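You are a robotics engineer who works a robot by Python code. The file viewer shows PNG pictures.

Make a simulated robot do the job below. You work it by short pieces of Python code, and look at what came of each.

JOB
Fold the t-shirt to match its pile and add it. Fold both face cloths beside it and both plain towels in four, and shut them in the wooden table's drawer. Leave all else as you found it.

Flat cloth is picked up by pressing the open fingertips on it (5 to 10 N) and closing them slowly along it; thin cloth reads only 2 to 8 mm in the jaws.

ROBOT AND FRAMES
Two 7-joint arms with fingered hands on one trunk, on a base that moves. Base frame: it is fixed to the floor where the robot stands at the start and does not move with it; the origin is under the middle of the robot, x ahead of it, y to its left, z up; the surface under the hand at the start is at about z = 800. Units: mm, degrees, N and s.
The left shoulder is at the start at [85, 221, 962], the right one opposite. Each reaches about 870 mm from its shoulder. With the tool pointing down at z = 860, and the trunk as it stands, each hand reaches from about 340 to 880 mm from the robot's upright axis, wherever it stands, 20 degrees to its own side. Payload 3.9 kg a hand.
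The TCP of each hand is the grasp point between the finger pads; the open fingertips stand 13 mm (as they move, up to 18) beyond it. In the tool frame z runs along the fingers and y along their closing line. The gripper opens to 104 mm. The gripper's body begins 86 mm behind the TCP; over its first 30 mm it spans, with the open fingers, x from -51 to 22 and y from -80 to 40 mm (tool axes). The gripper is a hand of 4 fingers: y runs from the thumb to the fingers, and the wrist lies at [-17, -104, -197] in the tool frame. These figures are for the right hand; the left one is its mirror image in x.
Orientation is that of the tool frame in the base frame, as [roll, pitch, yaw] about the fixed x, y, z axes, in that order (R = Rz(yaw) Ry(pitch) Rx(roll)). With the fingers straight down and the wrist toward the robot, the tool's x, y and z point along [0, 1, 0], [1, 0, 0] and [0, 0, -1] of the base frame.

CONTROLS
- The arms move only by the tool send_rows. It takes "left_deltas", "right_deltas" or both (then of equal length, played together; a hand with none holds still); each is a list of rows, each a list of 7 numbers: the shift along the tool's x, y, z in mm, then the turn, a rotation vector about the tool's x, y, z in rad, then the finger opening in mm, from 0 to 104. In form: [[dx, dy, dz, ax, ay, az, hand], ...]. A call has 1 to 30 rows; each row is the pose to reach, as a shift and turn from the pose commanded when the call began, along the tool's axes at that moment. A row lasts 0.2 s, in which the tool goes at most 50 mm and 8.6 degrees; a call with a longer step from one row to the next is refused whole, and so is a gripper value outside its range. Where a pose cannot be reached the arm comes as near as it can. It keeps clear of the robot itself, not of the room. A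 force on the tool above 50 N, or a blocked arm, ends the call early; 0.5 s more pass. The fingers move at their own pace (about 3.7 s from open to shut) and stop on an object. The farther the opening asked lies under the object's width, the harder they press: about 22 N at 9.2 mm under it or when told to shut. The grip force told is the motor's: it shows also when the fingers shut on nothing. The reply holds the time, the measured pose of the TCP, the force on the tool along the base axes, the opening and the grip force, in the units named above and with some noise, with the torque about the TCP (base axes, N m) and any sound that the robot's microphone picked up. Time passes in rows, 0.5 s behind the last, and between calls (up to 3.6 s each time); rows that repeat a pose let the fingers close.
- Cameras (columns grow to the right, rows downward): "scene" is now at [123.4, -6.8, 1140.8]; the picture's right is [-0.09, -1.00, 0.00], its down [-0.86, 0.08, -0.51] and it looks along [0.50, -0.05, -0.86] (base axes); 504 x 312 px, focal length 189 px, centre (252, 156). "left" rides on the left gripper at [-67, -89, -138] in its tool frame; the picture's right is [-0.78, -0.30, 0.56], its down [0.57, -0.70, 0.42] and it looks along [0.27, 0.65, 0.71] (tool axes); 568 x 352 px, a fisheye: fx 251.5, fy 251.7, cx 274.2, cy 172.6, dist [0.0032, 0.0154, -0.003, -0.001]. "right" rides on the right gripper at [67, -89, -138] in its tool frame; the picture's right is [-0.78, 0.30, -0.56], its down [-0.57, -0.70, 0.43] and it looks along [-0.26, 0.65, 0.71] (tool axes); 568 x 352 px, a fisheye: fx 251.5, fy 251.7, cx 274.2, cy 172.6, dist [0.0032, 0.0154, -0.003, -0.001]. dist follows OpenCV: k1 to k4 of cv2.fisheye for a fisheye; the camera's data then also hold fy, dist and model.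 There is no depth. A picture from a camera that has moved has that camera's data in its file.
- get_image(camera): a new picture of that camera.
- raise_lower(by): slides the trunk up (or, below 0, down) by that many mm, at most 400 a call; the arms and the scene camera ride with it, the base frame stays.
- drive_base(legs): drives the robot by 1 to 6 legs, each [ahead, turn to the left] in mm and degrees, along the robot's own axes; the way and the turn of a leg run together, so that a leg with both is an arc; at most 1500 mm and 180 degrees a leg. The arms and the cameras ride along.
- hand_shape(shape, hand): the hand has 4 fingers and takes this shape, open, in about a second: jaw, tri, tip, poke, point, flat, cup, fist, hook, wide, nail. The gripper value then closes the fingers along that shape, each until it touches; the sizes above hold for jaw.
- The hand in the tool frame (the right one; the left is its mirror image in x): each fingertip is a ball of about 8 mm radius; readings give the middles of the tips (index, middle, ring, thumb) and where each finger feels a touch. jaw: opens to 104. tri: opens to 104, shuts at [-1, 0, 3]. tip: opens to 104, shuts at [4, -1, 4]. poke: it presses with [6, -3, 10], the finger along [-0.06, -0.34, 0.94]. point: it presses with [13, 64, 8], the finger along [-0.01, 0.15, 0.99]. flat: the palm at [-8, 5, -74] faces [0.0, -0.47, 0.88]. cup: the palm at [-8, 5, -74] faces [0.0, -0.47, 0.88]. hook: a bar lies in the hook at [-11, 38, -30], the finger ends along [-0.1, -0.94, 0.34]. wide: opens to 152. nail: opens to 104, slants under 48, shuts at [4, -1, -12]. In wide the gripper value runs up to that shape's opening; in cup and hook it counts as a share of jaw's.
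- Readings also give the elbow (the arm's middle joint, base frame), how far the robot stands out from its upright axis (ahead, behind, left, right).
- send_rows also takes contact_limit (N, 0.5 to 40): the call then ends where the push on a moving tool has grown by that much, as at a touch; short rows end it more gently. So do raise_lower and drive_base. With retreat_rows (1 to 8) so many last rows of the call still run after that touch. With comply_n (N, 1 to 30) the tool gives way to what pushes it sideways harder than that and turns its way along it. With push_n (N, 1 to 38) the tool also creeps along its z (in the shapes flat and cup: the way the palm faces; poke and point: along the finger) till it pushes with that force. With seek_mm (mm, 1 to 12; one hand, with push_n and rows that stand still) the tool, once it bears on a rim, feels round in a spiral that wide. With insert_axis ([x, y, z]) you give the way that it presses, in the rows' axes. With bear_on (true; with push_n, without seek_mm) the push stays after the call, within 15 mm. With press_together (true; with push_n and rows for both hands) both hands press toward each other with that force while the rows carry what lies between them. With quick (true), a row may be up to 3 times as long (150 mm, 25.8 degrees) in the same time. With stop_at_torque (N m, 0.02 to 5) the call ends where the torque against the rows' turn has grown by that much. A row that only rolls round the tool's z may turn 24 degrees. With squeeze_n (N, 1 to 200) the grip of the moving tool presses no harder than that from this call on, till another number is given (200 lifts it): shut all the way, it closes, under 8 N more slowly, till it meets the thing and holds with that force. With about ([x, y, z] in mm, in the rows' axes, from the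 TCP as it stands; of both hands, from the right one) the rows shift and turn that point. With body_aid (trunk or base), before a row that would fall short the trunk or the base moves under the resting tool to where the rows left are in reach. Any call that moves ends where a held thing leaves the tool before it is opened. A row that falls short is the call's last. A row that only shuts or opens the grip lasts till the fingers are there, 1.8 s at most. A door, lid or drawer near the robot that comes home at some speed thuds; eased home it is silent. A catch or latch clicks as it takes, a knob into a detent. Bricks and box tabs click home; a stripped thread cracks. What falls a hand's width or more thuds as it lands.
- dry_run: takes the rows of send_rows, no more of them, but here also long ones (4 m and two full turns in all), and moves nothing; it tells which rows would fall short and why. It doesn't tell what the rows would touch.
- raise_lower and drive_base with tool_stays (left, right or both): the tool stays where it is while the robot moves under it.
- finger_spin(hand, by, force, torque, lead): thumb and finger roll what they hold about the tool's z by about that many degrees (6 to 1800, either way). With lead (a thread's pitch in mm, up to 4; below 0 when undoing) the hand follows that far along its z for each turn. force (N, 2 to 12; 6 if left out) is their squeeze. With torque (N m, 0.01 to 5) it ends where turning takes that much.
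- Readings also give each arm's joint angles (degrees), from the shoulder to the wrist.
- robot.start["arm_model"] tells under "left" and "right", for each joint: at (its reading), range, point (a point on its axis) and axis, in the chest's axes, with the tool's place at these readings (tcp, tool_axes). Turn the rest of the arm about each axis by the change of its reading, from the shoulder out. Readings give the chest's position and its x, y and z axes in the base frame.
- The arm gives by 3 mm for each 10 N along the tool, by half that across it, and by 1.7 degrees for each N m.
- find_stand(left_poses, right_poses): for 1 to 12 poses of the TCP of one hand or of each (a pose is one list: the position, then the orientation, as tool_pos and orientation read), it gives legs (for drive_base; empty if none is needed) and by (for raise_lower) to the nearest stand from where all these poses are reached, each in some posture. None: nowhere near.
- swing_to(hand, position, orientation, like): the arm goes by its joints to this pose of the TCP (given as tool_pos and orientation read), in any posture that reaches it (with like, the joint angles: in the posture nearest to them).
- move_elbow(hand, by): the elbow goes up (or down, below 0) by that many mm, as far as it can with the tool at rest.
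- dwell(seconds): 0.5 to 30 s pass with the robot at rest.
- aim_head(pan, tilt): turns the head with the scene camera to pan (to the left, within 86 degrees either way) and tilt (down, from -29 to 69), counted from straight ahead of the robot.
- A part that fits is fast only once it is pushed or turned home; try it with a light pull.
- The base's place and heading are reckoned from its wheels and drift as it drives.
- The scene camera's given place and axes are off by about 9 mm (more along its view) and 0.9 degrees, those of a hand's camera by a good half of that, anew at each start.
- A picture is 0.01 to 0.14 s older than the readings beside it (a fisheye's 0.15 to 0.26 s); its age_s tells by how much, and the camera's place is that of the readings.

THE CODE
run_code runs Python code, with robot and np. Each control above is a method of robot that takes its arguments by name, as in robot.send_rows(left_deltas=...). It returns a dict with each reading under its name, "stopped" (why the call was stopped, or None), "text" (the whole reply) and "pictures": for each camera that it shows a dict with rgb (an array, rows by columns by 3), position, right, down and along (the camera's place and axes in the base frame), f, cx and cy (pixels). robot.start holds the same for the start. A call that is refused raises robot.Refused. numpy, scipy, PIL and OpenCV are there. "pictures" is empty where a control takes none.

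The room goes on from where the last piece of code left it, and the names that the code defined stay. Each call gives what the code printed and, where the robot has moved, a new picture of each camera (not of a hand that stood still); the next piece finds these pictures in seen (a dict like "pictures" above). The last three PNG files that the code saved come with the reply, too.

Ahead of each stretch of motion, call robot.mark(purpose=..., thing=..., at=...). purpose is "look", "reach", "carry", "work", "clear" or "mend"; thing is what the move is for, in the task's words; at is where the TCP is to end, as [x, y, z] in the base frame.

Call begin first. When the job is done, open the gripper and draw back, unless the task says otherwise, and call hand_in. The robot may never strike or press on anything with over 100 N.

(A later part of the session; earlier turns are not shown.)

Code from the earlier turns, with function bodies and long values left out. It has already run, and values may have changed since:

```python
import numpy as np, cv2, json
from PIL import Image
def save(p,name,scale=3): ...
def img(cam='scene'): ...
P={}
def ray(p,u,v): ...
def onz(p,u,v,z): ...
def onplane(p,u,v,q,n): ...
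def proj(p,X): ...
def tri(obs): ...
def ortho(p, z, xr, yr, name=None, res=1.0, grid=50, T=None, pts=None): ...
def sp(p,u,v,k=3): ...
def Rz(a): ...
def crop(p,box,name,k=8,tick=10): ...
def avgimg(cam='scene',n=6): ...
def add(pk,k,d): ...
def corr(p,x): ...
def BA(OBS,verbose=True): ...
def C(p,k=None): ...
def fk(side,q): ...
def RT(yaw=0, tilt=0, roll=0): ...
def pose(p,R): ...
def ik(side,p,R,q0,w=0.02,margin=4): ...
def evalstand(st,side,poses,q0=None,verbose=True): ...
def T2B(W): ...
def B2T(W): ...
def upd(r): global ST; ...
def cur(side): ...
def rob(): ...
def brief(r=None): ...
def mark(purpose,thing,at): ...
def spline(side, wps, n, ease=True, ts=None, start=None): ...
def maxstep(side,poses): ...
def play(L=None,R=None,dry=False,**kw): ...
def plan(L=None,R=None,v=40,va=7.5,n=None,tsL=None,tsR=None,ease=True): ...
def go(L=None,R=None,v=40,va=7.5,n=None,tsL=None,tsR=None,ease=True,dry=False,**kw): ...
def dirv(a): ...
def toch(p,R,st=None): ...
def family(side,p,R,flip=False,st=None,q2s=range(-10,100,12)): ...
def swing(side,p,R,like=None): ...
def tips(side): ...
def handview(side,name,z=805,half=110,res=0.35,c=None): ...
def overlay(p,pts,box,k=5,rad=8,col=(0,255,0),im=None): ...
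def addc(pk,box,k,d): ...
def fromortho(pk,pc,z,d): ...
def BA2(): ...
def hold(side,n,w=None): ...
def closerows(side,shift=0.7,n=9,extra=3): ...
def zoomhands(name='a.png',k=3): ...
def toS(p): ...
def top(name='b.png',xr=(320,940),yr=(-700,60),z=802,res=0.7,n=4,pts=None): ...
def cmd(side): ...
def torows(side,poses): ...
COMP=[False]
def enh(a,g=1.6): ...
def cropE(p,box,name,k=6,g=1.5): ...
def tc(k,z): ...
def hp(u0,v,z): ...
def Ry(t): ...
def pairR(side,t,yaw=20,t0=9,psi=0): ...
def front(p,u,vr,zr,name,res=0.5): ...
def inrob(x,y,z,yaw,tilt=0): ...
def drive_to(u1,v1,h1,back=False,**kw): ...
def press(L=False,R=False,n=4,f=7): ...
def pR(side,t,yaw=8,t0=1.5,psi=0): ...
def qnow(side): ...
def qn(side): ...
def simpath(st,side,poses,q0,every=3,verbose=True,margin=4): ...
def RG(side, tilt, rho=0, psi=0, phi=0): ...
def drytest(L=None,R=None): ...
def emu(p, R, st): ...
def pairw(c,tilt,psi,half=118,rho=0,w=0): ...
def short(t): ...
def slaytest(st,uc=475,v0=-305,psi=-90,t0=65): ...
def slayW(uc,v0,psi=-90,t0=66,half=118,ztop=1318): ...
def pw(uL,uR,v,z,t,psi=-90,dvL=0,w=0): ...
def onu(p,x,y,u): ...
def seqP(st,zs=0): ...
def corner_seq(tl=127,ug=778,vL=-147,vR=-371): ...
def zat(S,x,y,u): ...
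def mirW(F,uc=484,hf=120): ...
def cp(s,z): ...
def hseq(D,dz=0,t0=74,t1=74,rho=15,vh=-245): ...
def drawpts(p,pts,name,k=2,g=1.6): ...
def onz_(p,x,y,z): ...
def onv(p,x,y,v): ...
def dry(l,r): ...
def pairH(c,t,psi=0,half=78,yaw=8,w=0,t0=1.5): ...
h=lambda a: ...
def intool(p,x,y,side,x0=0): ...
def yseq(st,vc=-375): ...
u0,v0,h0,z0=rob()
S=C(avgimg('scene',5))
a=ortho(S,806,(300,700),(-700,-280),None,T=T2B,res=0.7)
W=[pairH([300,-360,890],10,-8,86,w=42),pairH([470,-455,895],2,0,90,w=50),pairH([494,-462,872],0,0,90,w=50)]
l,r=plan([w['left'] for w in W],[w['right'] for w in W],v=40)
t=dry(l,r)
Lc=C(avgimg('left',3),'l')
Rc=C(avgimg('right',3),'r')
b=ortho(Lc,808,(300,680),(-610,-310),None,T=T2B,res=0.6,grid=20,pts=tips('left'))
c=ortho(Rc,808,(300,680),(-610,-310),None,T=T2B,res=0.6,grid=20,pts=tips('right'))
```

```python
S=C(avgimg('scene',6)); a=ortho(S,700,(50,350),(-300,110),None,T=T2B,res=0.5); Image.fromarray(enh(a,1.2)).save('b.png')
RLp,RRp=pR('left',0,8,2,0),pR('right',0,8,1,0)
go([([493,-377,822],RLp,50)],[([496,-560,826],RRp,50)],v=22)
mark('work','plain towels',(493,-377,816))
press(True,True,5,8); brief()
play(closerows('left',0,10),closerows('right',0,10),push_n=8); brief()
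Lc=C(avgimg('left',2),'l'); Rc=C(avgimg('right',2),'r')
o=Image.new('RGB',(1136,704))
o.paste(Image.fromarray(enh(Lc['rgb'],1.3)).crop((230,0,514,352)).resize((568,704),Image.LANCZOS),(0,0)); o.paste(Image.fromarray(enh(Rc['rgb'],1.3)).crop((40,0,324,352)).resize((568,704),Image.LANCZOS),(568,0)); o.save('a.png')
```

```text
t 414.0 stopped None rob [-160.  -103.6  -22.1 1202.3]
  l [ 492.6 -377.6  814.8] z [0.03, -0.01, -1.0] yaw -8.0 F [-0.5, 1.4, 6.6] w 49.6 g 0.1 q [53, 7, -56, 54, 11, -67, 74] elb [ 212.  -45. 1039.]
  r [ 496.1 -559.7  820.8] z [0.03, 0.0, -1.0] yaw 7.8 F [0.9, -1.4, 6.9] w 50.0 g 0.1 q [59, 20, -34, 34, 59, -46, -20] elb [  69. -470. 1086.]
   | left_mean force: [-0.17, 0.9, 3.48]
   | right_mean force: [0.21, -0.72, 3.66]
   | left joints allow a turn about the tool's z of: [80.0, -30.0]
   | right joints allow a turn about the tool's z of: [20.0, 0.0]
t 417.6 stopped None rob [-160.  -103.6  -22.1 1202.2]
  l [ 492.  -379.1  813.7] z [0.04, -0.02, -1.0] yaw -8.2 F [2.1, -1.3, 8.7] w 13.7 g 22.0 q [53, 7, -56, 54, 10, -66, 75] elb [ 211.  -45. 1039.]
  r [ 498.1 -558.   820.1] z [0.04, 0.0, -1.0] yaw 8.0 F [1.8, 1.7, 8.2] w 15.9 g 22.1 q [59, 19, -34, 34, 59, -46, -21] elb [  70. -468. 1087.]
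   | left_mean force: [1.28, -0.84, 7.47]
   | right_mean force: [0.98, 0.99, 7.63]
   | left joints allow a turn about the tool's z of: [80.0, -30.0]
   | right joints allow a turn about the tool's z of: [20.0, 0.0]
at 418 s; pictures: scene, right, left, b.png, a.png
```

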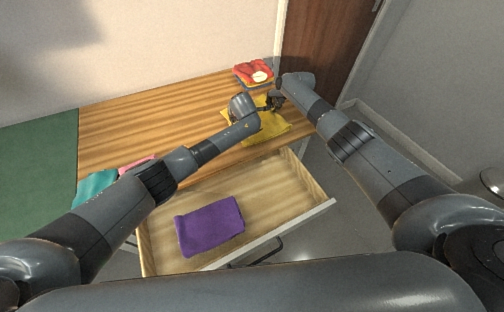

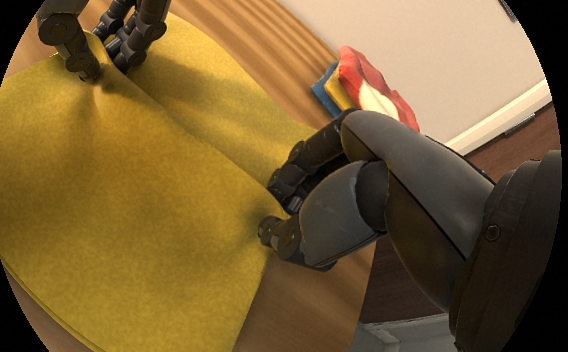

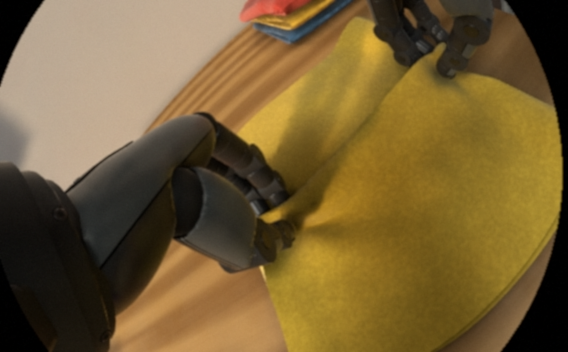

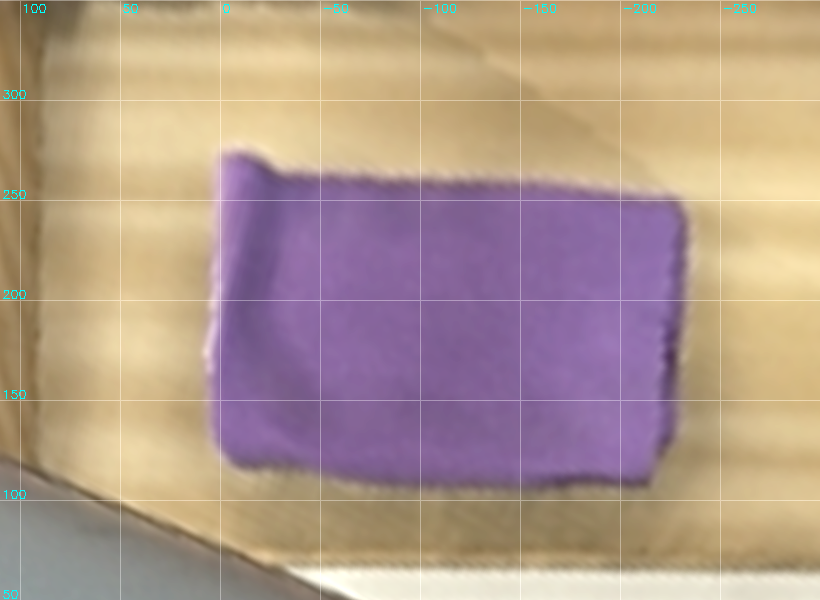

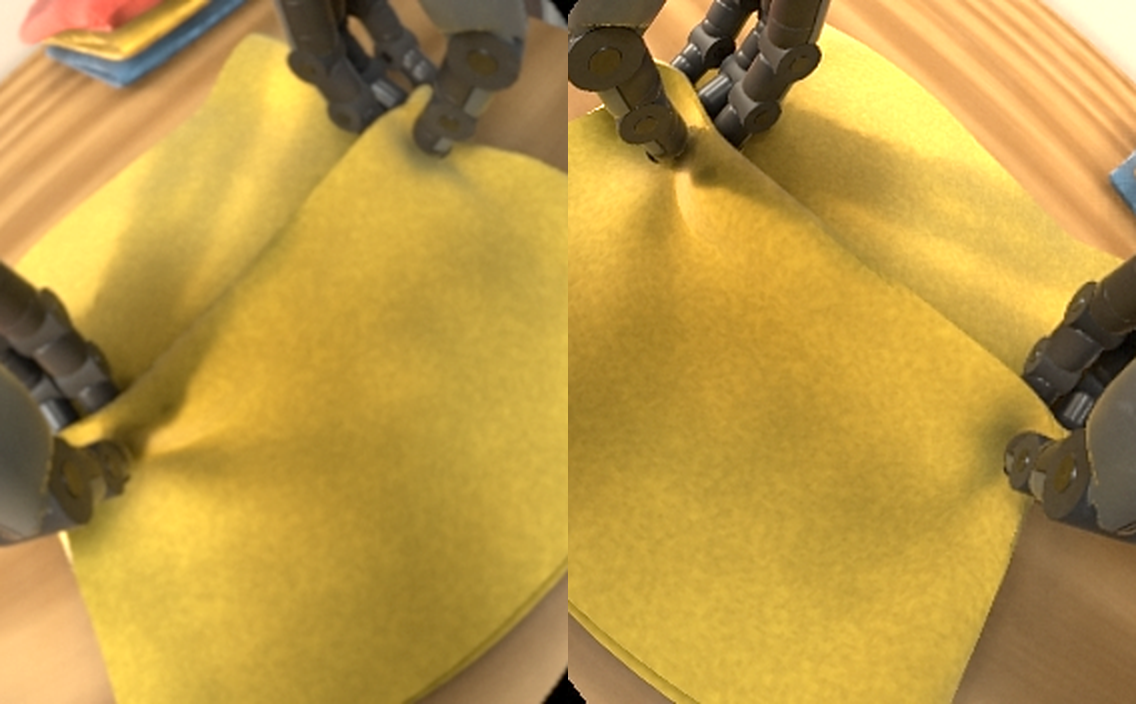

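```python
hf=89; vc=-368
mark('carry','plain towels',(135,vc+hf,722))
W=[pairH([490,-467,900],2,0,hf),pairH([465,-455,972],8,0,hf),pairH([370,-395,965],13,0,hf),pairH([312,vc,915],16,0,hf),pairH([307,vc,850],16,0,hf)]
l,r=plan([w['left'] for w in W],[w['right'] for w in W],v=24); t=dry(l,r); print(len(l),t)
assert 'every' in t
COMP[0]=True
try: play(l[:30],r[:30])
finally: COMP[0]=False
if len(l)>30: play(l[30:],r[30:])
brief()
Lc=C(avgimg('left',3),'l'); Rc=C(avgimg('right',3),'r')
Image.fromarray(enh(Lc['rgb'],1.3)).resize((1136,704),Image.LANCZOS).save('a.png'); Image.fromarray(enh(Rc['rgb'],1.3)).resize((1136,704),Image.LANCZOS).save('b.png')
```

```text
27 every row is in reach
t 423.4 stopped None rob [-160.  -103.6  -22.2 1202.3]
  l [ 306.7 -278.9  851.1] z [0.29, 0.0, -0.96] yaw -8.7 F [1.0, -3.2, -0.2] w 12.2 g 22.4 q [29, 25, -70, 109, -19, -96, 88] elb [169.  96. 970.]
  r [ 304.9 -458.   851.7] z [0.29, 0.01, -0.96] yaw 8.5 F [-0.9, 2.5, 1.2] w 8.9 g 22.1 q [4, 38, -27, 117, 25, -46, 11] elb [-195. -510.  970.]
   | left joints allow a turn about the tool's z of: [300.0, -50.0]
   | right joints allow a turn about the tool's z of: [20.0, -220.0]
at 424 s; pictures: scene, right, left, a.png, b.png
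```

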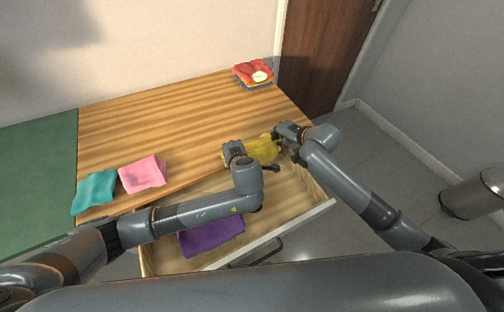

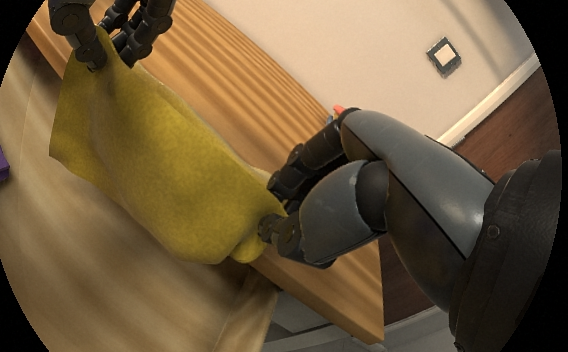

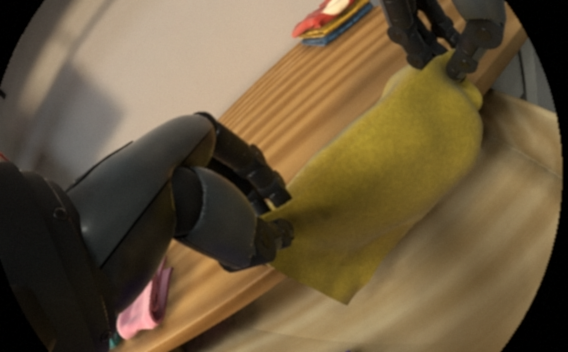

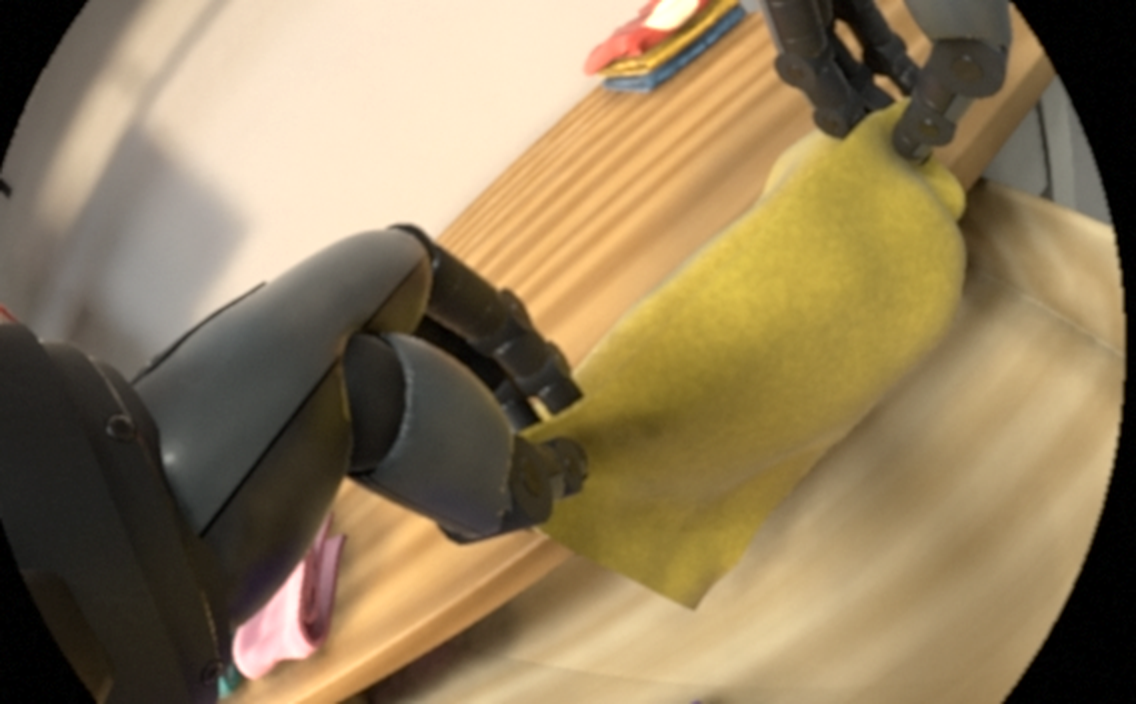

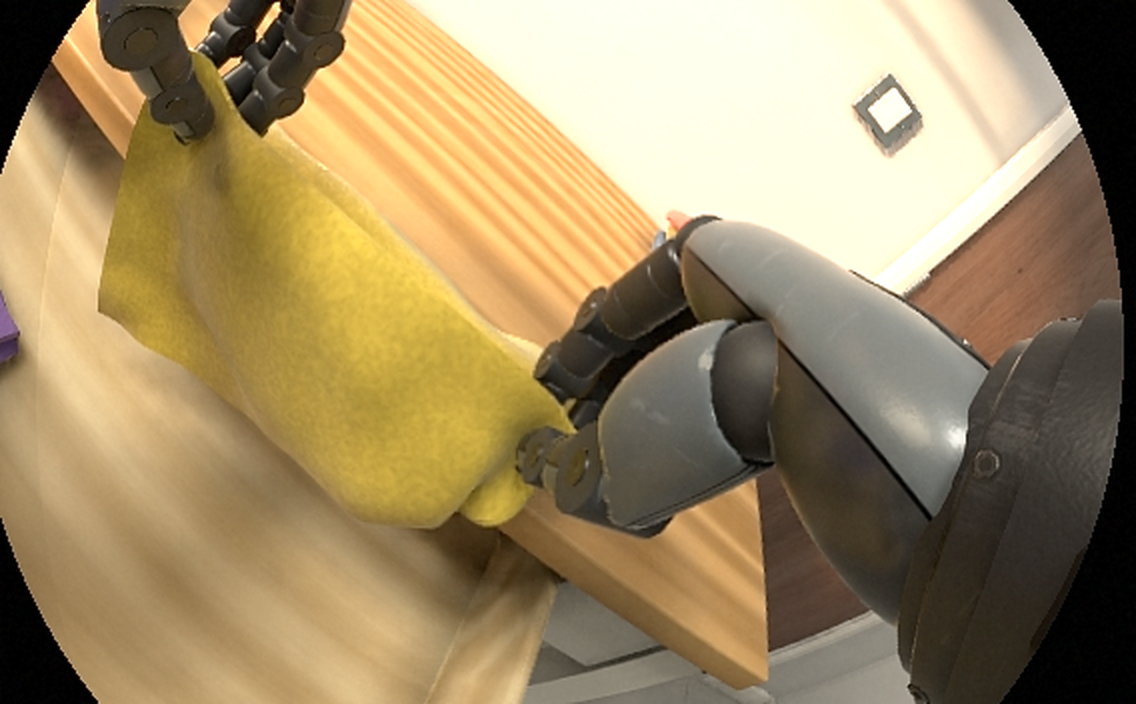

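```python
mark('mend','plain towels',(255,vc+hf,900))
W=[pairH([290,vc,905],16,0,88.5),pairH([245,vc,925],16,0,88.5)]
l,r=plan([w['left'] for w in W],[w['right'] for w in W],v=20); t=dry(l,r); print(len(l),t)
assert 'every' in t
play(l,r); brief()
Lc=C(avgimg('left',3),'l'); Rc=C(avgimg('right',3),'r')
Image.fromarray(enh(Lc['rgb'],1.3)).resize((1136,704),Image.LANCZOS).save('a.png'); Image.fromarray(enh(Rc['rgb'],1.3)).resize((1136,704),Image.LANCZOS).save('b.png')
S=C(avgimg('scene',4)); cropE(S,(190,110,350,240),'c.png',6,1.3)
```

```text
7 every row is in reach
t 425.4 stopped None rob [-160.  -103.6  -22.2 1202.3]
  l [ 246.3 -279.5  923.4] z [0.3, -0.0, -0.95] yaw -8.1 F [1.2, -2.3, -0.6] w 12.2 g 22.0 q [30, 20, -72, 120, -21, -112, 84] elb [167.  69. 967.]
  r [ 244.8 -455.5  923.9] z [0.3, -0.0, -0.95] yaw 8.4 F [-0.6, 1.9, -0.7] w 8.9 g 22.2 q [-5, 46, -18, 135, 28, -54, 14] elb [-247. -524.  992.]
   | left joints allow a turn about the tool's z of: [310.0, -30.0]
   | right joints allow a turn about the tool's z of: [20.0, -220.0]
at 427 s; pictures: scene, right, left, a.png, b.png, c.png
```

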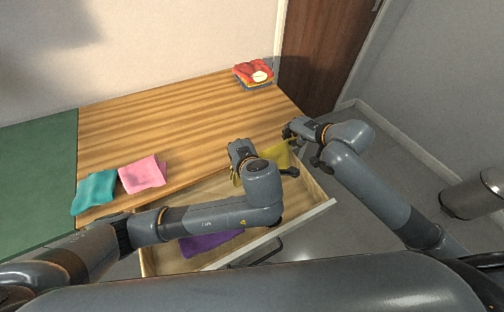

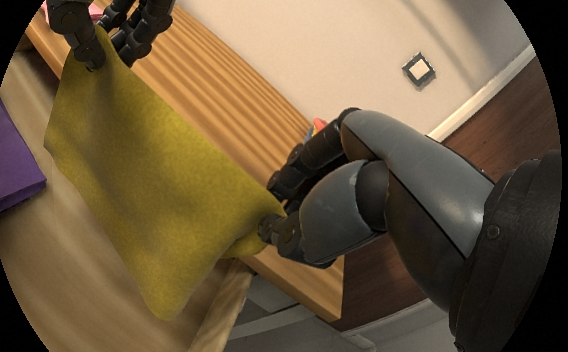

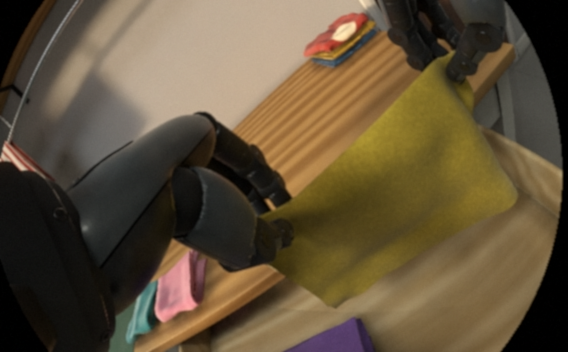

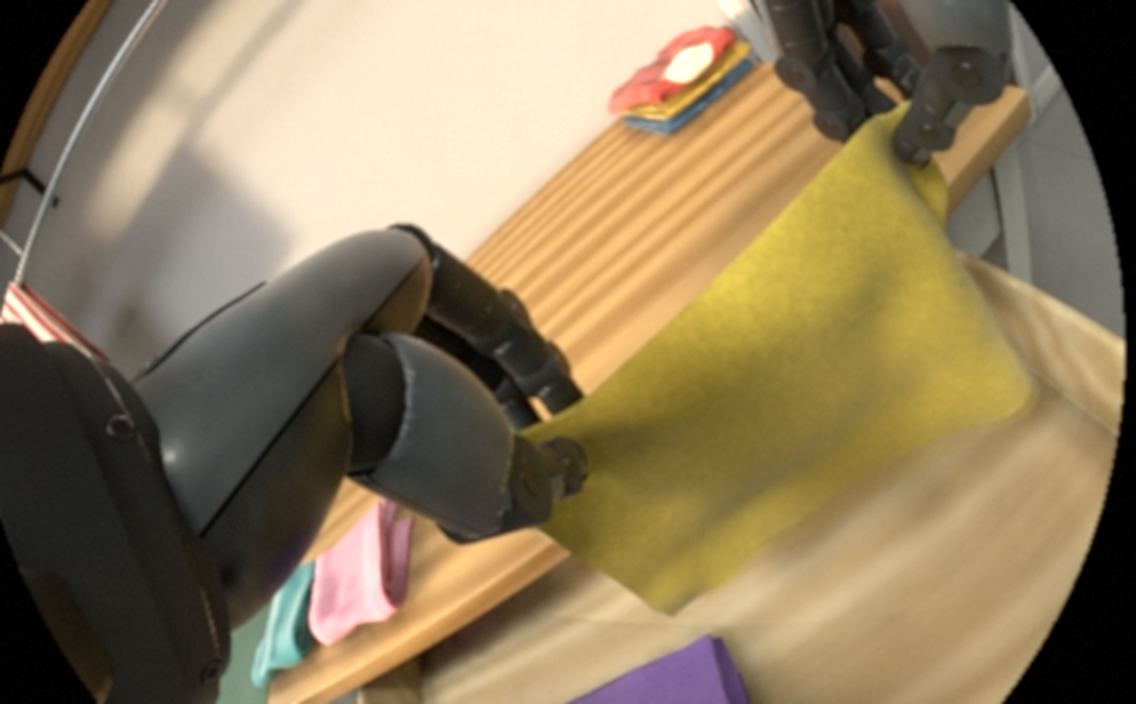

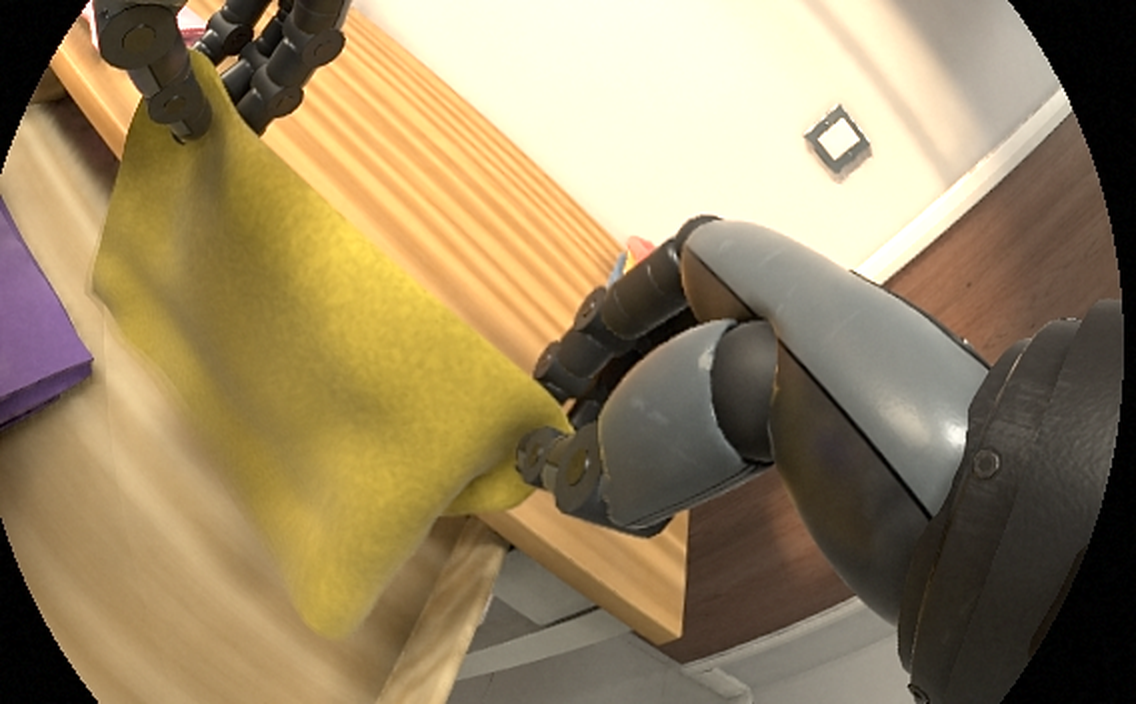

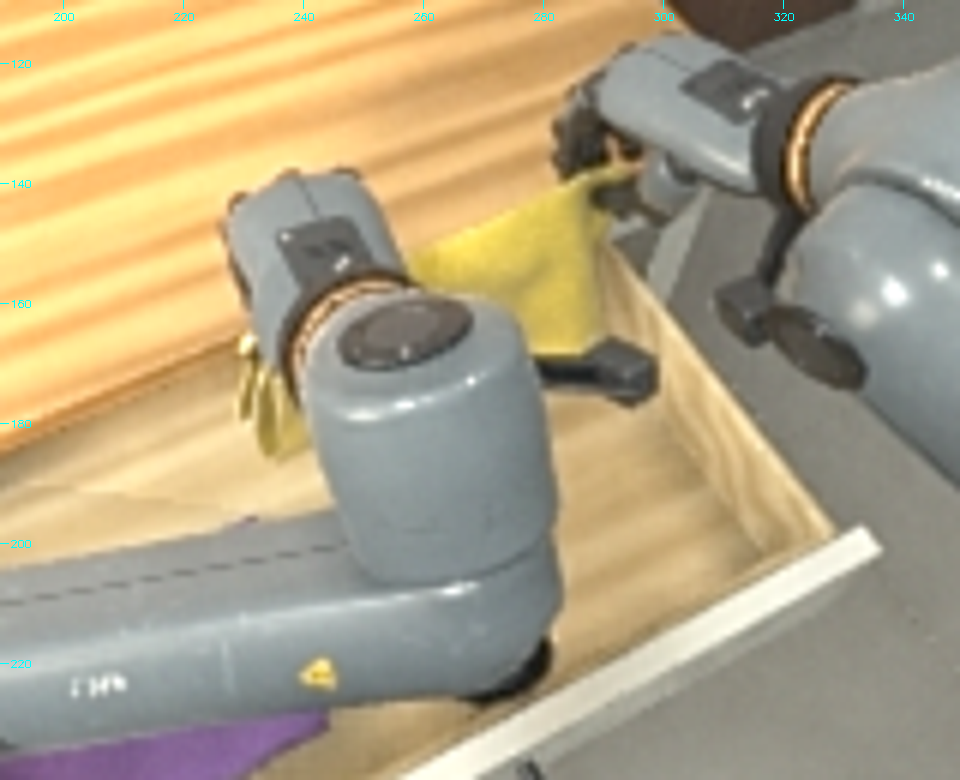

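```python
Lc=C(avgimg('left',3),'l'); Rc=C(avgimg('right',3),'r'); P['hL'],P['hR']=Lc,Rc
Image.fromarray(enh(Lc['rgb'],1.3)).resize((1136,704),Image.LANCZOS).save('a.png'); Image.fromarray(enh(Rc['rgb'],1.3)).resize((1136,704),Image.LANCZOS).save('b.png')
S=C(avgimg('scene',6)); cropE(S,(215,125,315,200),'c.png',10,1.3)
```

```text
at 427 s; pictures: a.png, b.png, c.png
```

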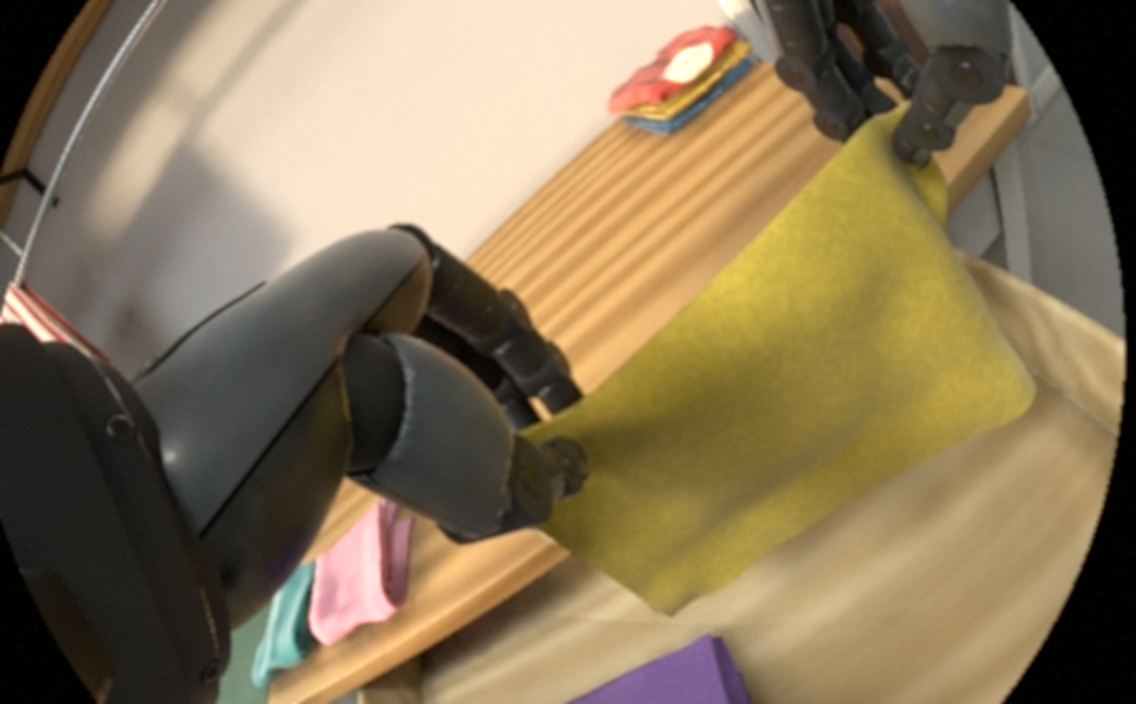

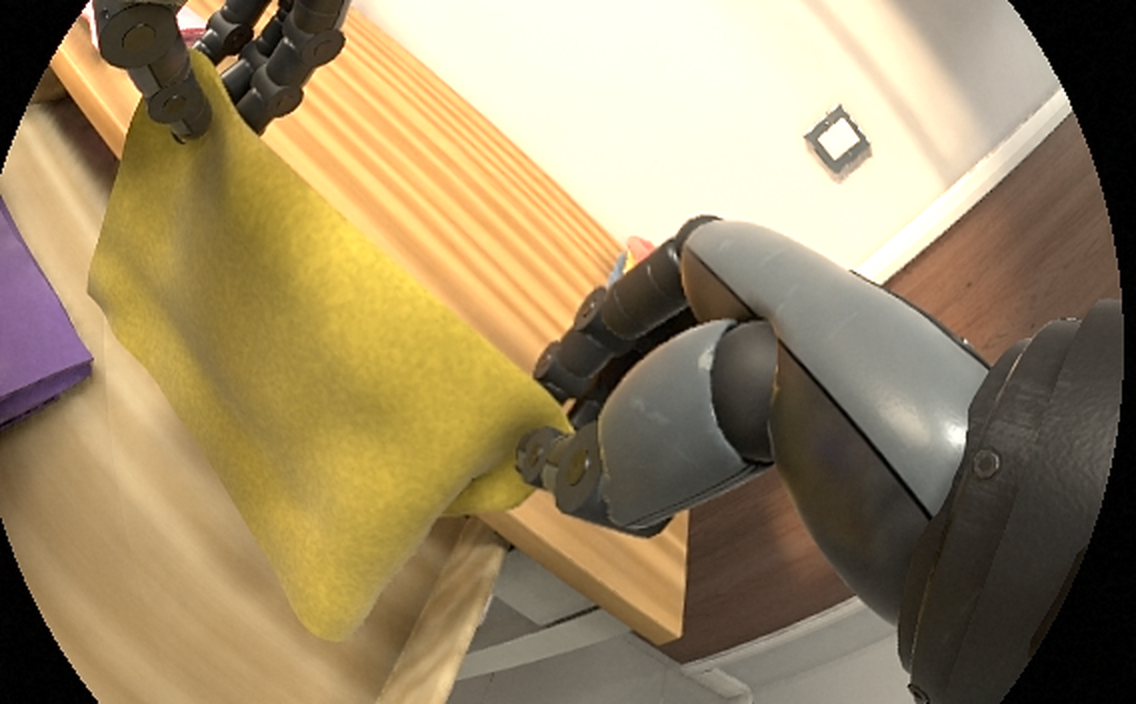

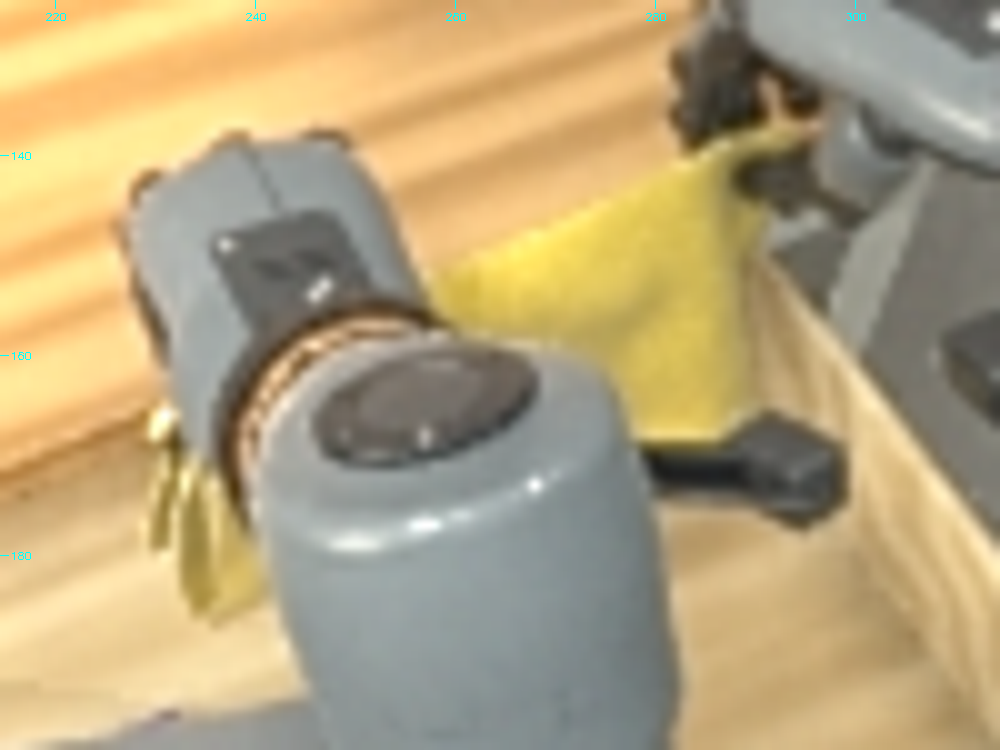

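```python
for nm,o in (('flare',[(Lc,1030,405),(Rc,335,638)]),('Lcorner',[(Lc,670,615),(Rc,88,290)]),('kink',[(Lc,945,225),(Rc,468,485)])):
    X,e=tri([(p,h(x),h(y)) for p,x,y in o]); print(nm,B2T(X).round(1),e)
print('right wall top',[onz_(Rc,h(x),h(y),760).round().tolist() for x,y in ((500,560),(443,700))],[onz_(Lc,h(x),h(y),760).round().tolist() for x,y in ((975,262),(1120,345))])
print('right wall foot',[onz_(Rc,h(x),h(y),682).round().tolist() for x,y in ((465,525),(380,700))],[onz_(Lc,h(x),h(y),682).round().tolist() for x,y in ((1050,388),(1115,432))])
print('purple',[onz_(Rc,h(x),h(y),700).round().tolist() for x,y in ((92,360),(2,400))],[onz_(Lc,h(x),h(y),700).round().tolist() for x,y in ((712,637),(745,700))])
print('table edge',[onz_(Rc,h(x),h(y),800).round().tolist() for x,y in ((682,636),(560,545))])
```

```text
flare [ 202.5 -460.6  764. ] [4.4, 4.4]
Lcorner [ 234.6 -244.6  795.7] [2.2, 2.2]
kink [ 233.1 -446.   888.9] [5.5, 5.5]
right wall top [[321.0, -534.0, 760.0], [211.0, -533.0, 760.0]] [[290.0, -527.0, 760.0], [176.0, -525.0, 760.0]]
right wall foot [[390.0, -527.0, 682.0], [215.0, -527.0, 682.0]] [[220.0, -519.0, 682.0], [162.0, -522.0, 682.0]]
purple [[255.0, -230.0, 700.0], [184.0, -216.0, 700.0]] [[247.0, -230.0, 700.0], [195.0, -231.0, 700.0]]
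table edge [[325.0, -683.0, 800.0], [330.0, -552.0, 800.0]]
at 427 s; pictures: none, as the robot has not moved
```

```python
hf=88
W=[pairH([256,-388,880],16,0,hf),pairH([268,-395,842],16,0,hf),pairH([302,-397,836],16,0,hf),pairH([298,-395,822],16,0,hf),pairH([266,-374,812],16,0,hf),pairH([230,-350,797],14,0,hf)]
l,r=plan([w['left'] for w in W],[w['right'] for w in W],v=16); t=dry(l,r); print(len(l),t)
assert 'every' in t
mark('work','plain towels',(135,-284,722))
play(l,r); brief()
Lc=C(avgimg('left',3),'l'); Rc=C(avgimg('right',3),'r')
Image.fromarray(enh(Lc['rgb'],1.4)).resize((1136,704),Image.LANCZOS).save('a.png'); Image.fromarray(enh(Rc['rgb'],1.4)).resize((1136,704),Image.LANCZOS).save('b.png')
S=C(avgimg('scene',4)); cropE(S,(200,135,330,230),'c.png',8,1.3)
```

```text
23 every row is in reach
t 432.5 stopped None rob [-160.  -103.6  -22.2 1202.6]
  l [ 230.6 -262.6  797. ] z [0.27, -0.0, -0.96] yaw -8.3 F [0.8, -1.2, -0.2] w 12.2 g 22.5 q [22, 25, -80, 109, -26, -98, 97] elb [138. 110. 952.]
  r [ 230.9 -438.9  797.3] z [0.27, 0.0, -0.96] yaw 8.1 F [-0.1, 0.7, -0.5] w 8.9 g 22.0 q [-11, 37, -27, 122, 18, -40, 9] elb [-268. -476.  965.]
   | left joints allow a turn about the tool's z of: [130.0, -50.0]
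   | right joints allow a turn about the tool's z of: [20.0, -280.0]
at 432 s; pictures: scene, right, left, a.png, b.png, c.png
```

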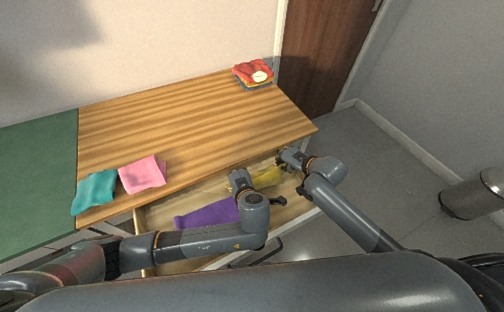

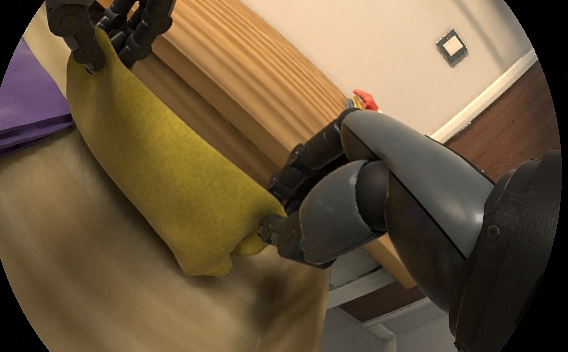

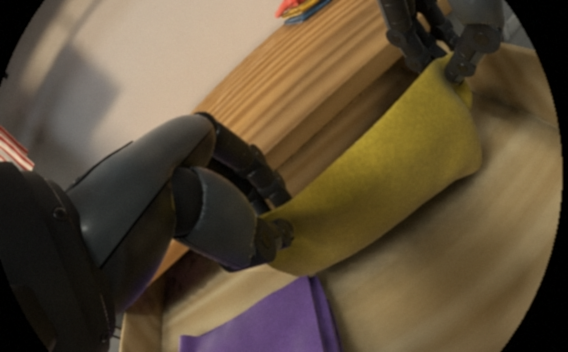

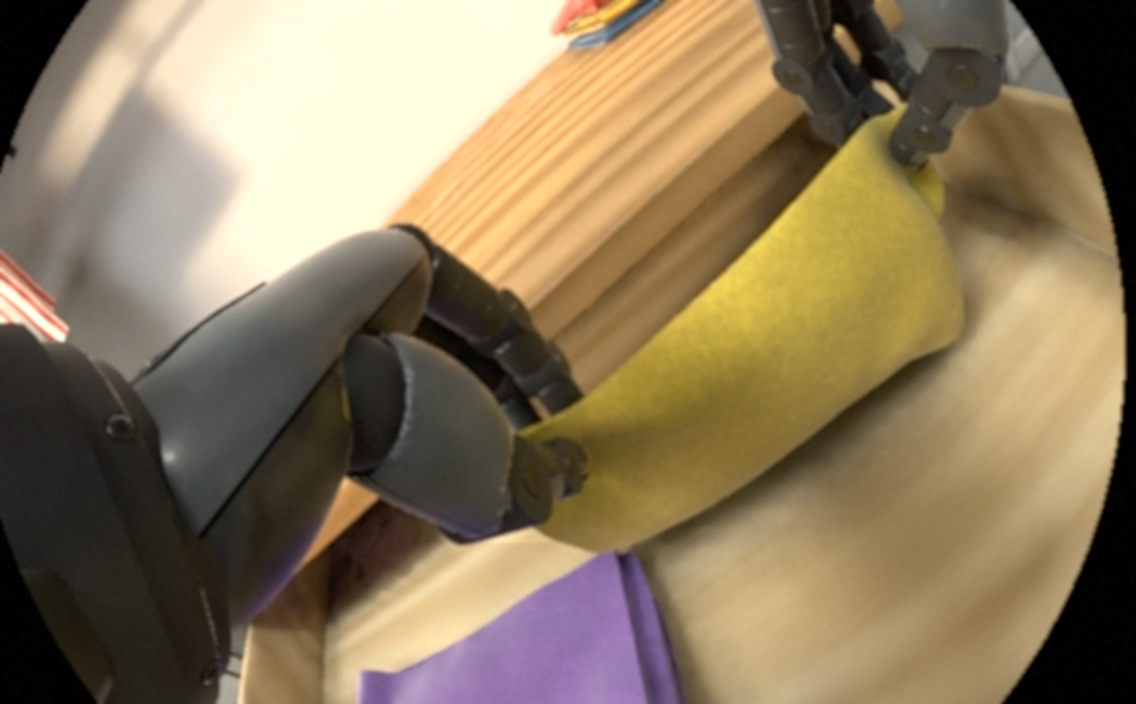

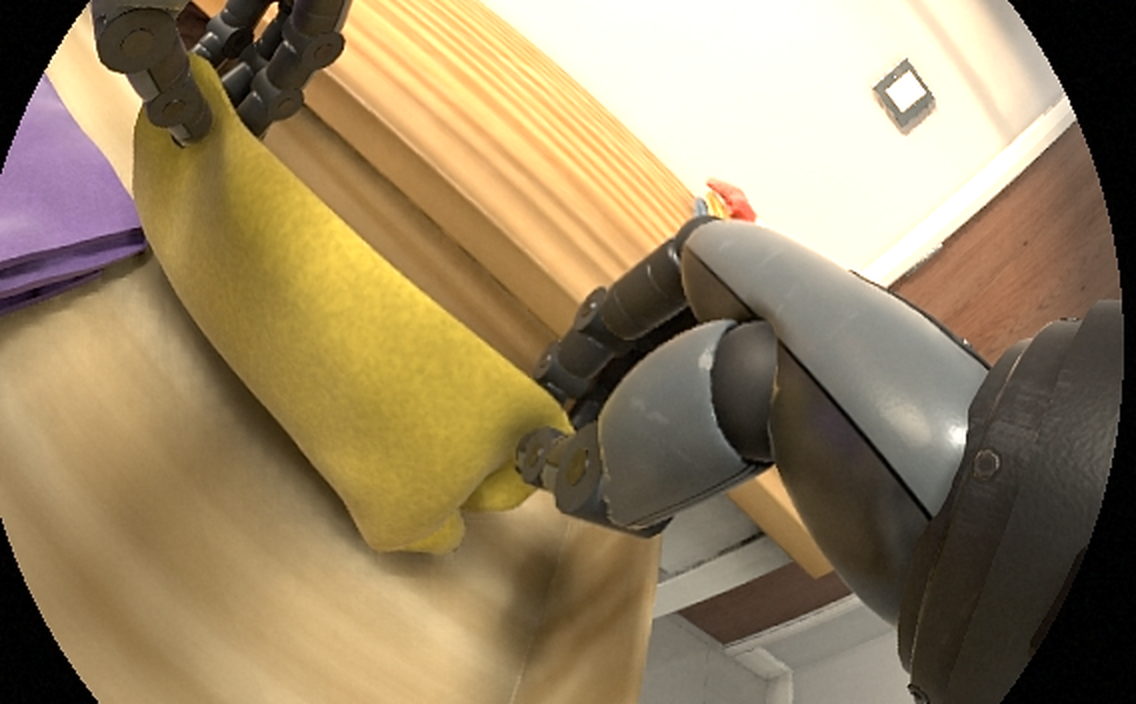

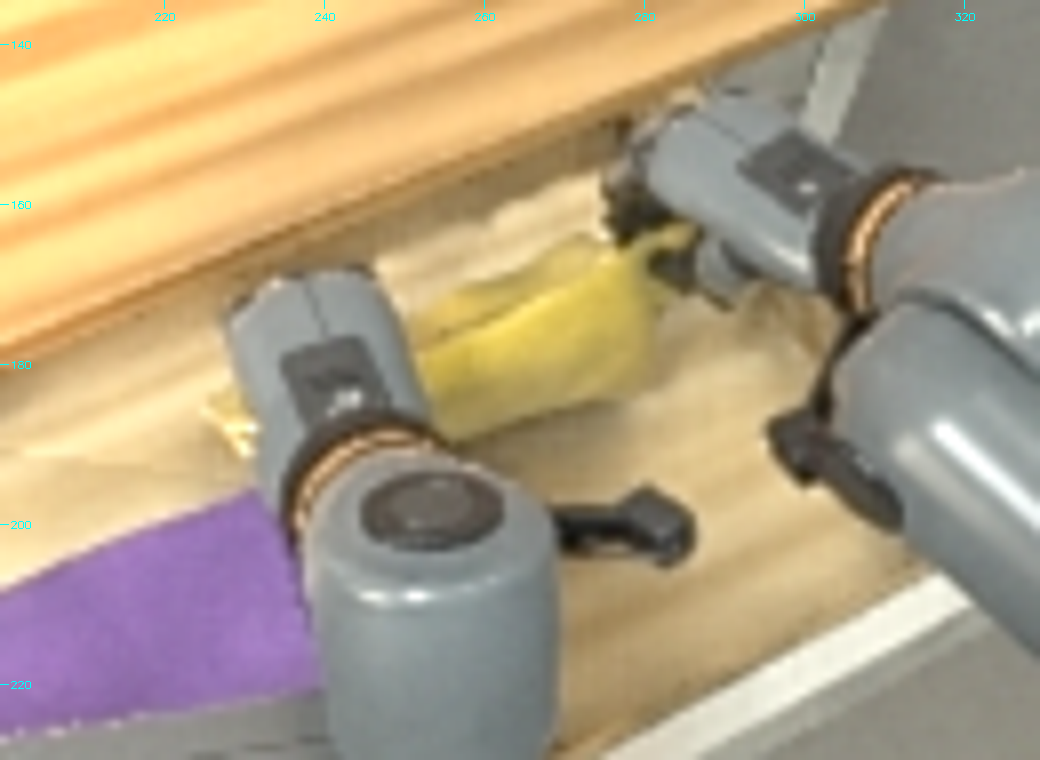

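```python
W=[pairH([184,-368,768],13,0,hf),pairH([134,-378,722],21,0,87.5)]
l,r=plan([w['left'] for w in W],[w['right'] for w in W],v=16); t=dry(l,r); print(len(l),t); assert 'every' in t
play(l,r); brief()
Lc=C(avgimg('left',2),'l'); Rc=C(avgimg('right',2),'r')
Image.fromarray(enh(Lc['rgb'],1.4)).resize((1136,704),Image.LANCZOS).save('a.png'); Image.fromarray(enh(Rc['rgb'],1.4)).resize((1136,704),Image.LANCZOS).save('b.png')
S=C(avgimg('scene',4)); cropE(S,(200,135,330,250),'c.png',8,1.3)
```

```text
11 every row is in reach
t 435.0 stopped None rob [-160.  -103.6  -22.2 1202.2]
  l [ 134.  -289.9  722. ] z [0.38, 0.0, -0.92] yaw -8.8 F [0.3, -0.8, -0.1] w 12.2 g 21.6 q [18, 10, -95, 88, -37, -101, 110] elb [ 85.  58. 927.]
  r [ 133.6 -466.4  722.2] z [0.38, 0.01, -0.92] yaw 8.8 F [0.4, 1.2, 0.7] w 8.9 g 22.3 q [-29, 43, -25, 116, 22, -11, -1] elb [-352. -462. 1005.]
   | left joints allow a turn about the tool's z of: [150.0, -40.0]
   | right joints allow a turn about the tool's z of: [30.0, -290.0]
at 435 s; pictures: scene, right, left, a.png, b.png, c.png
```

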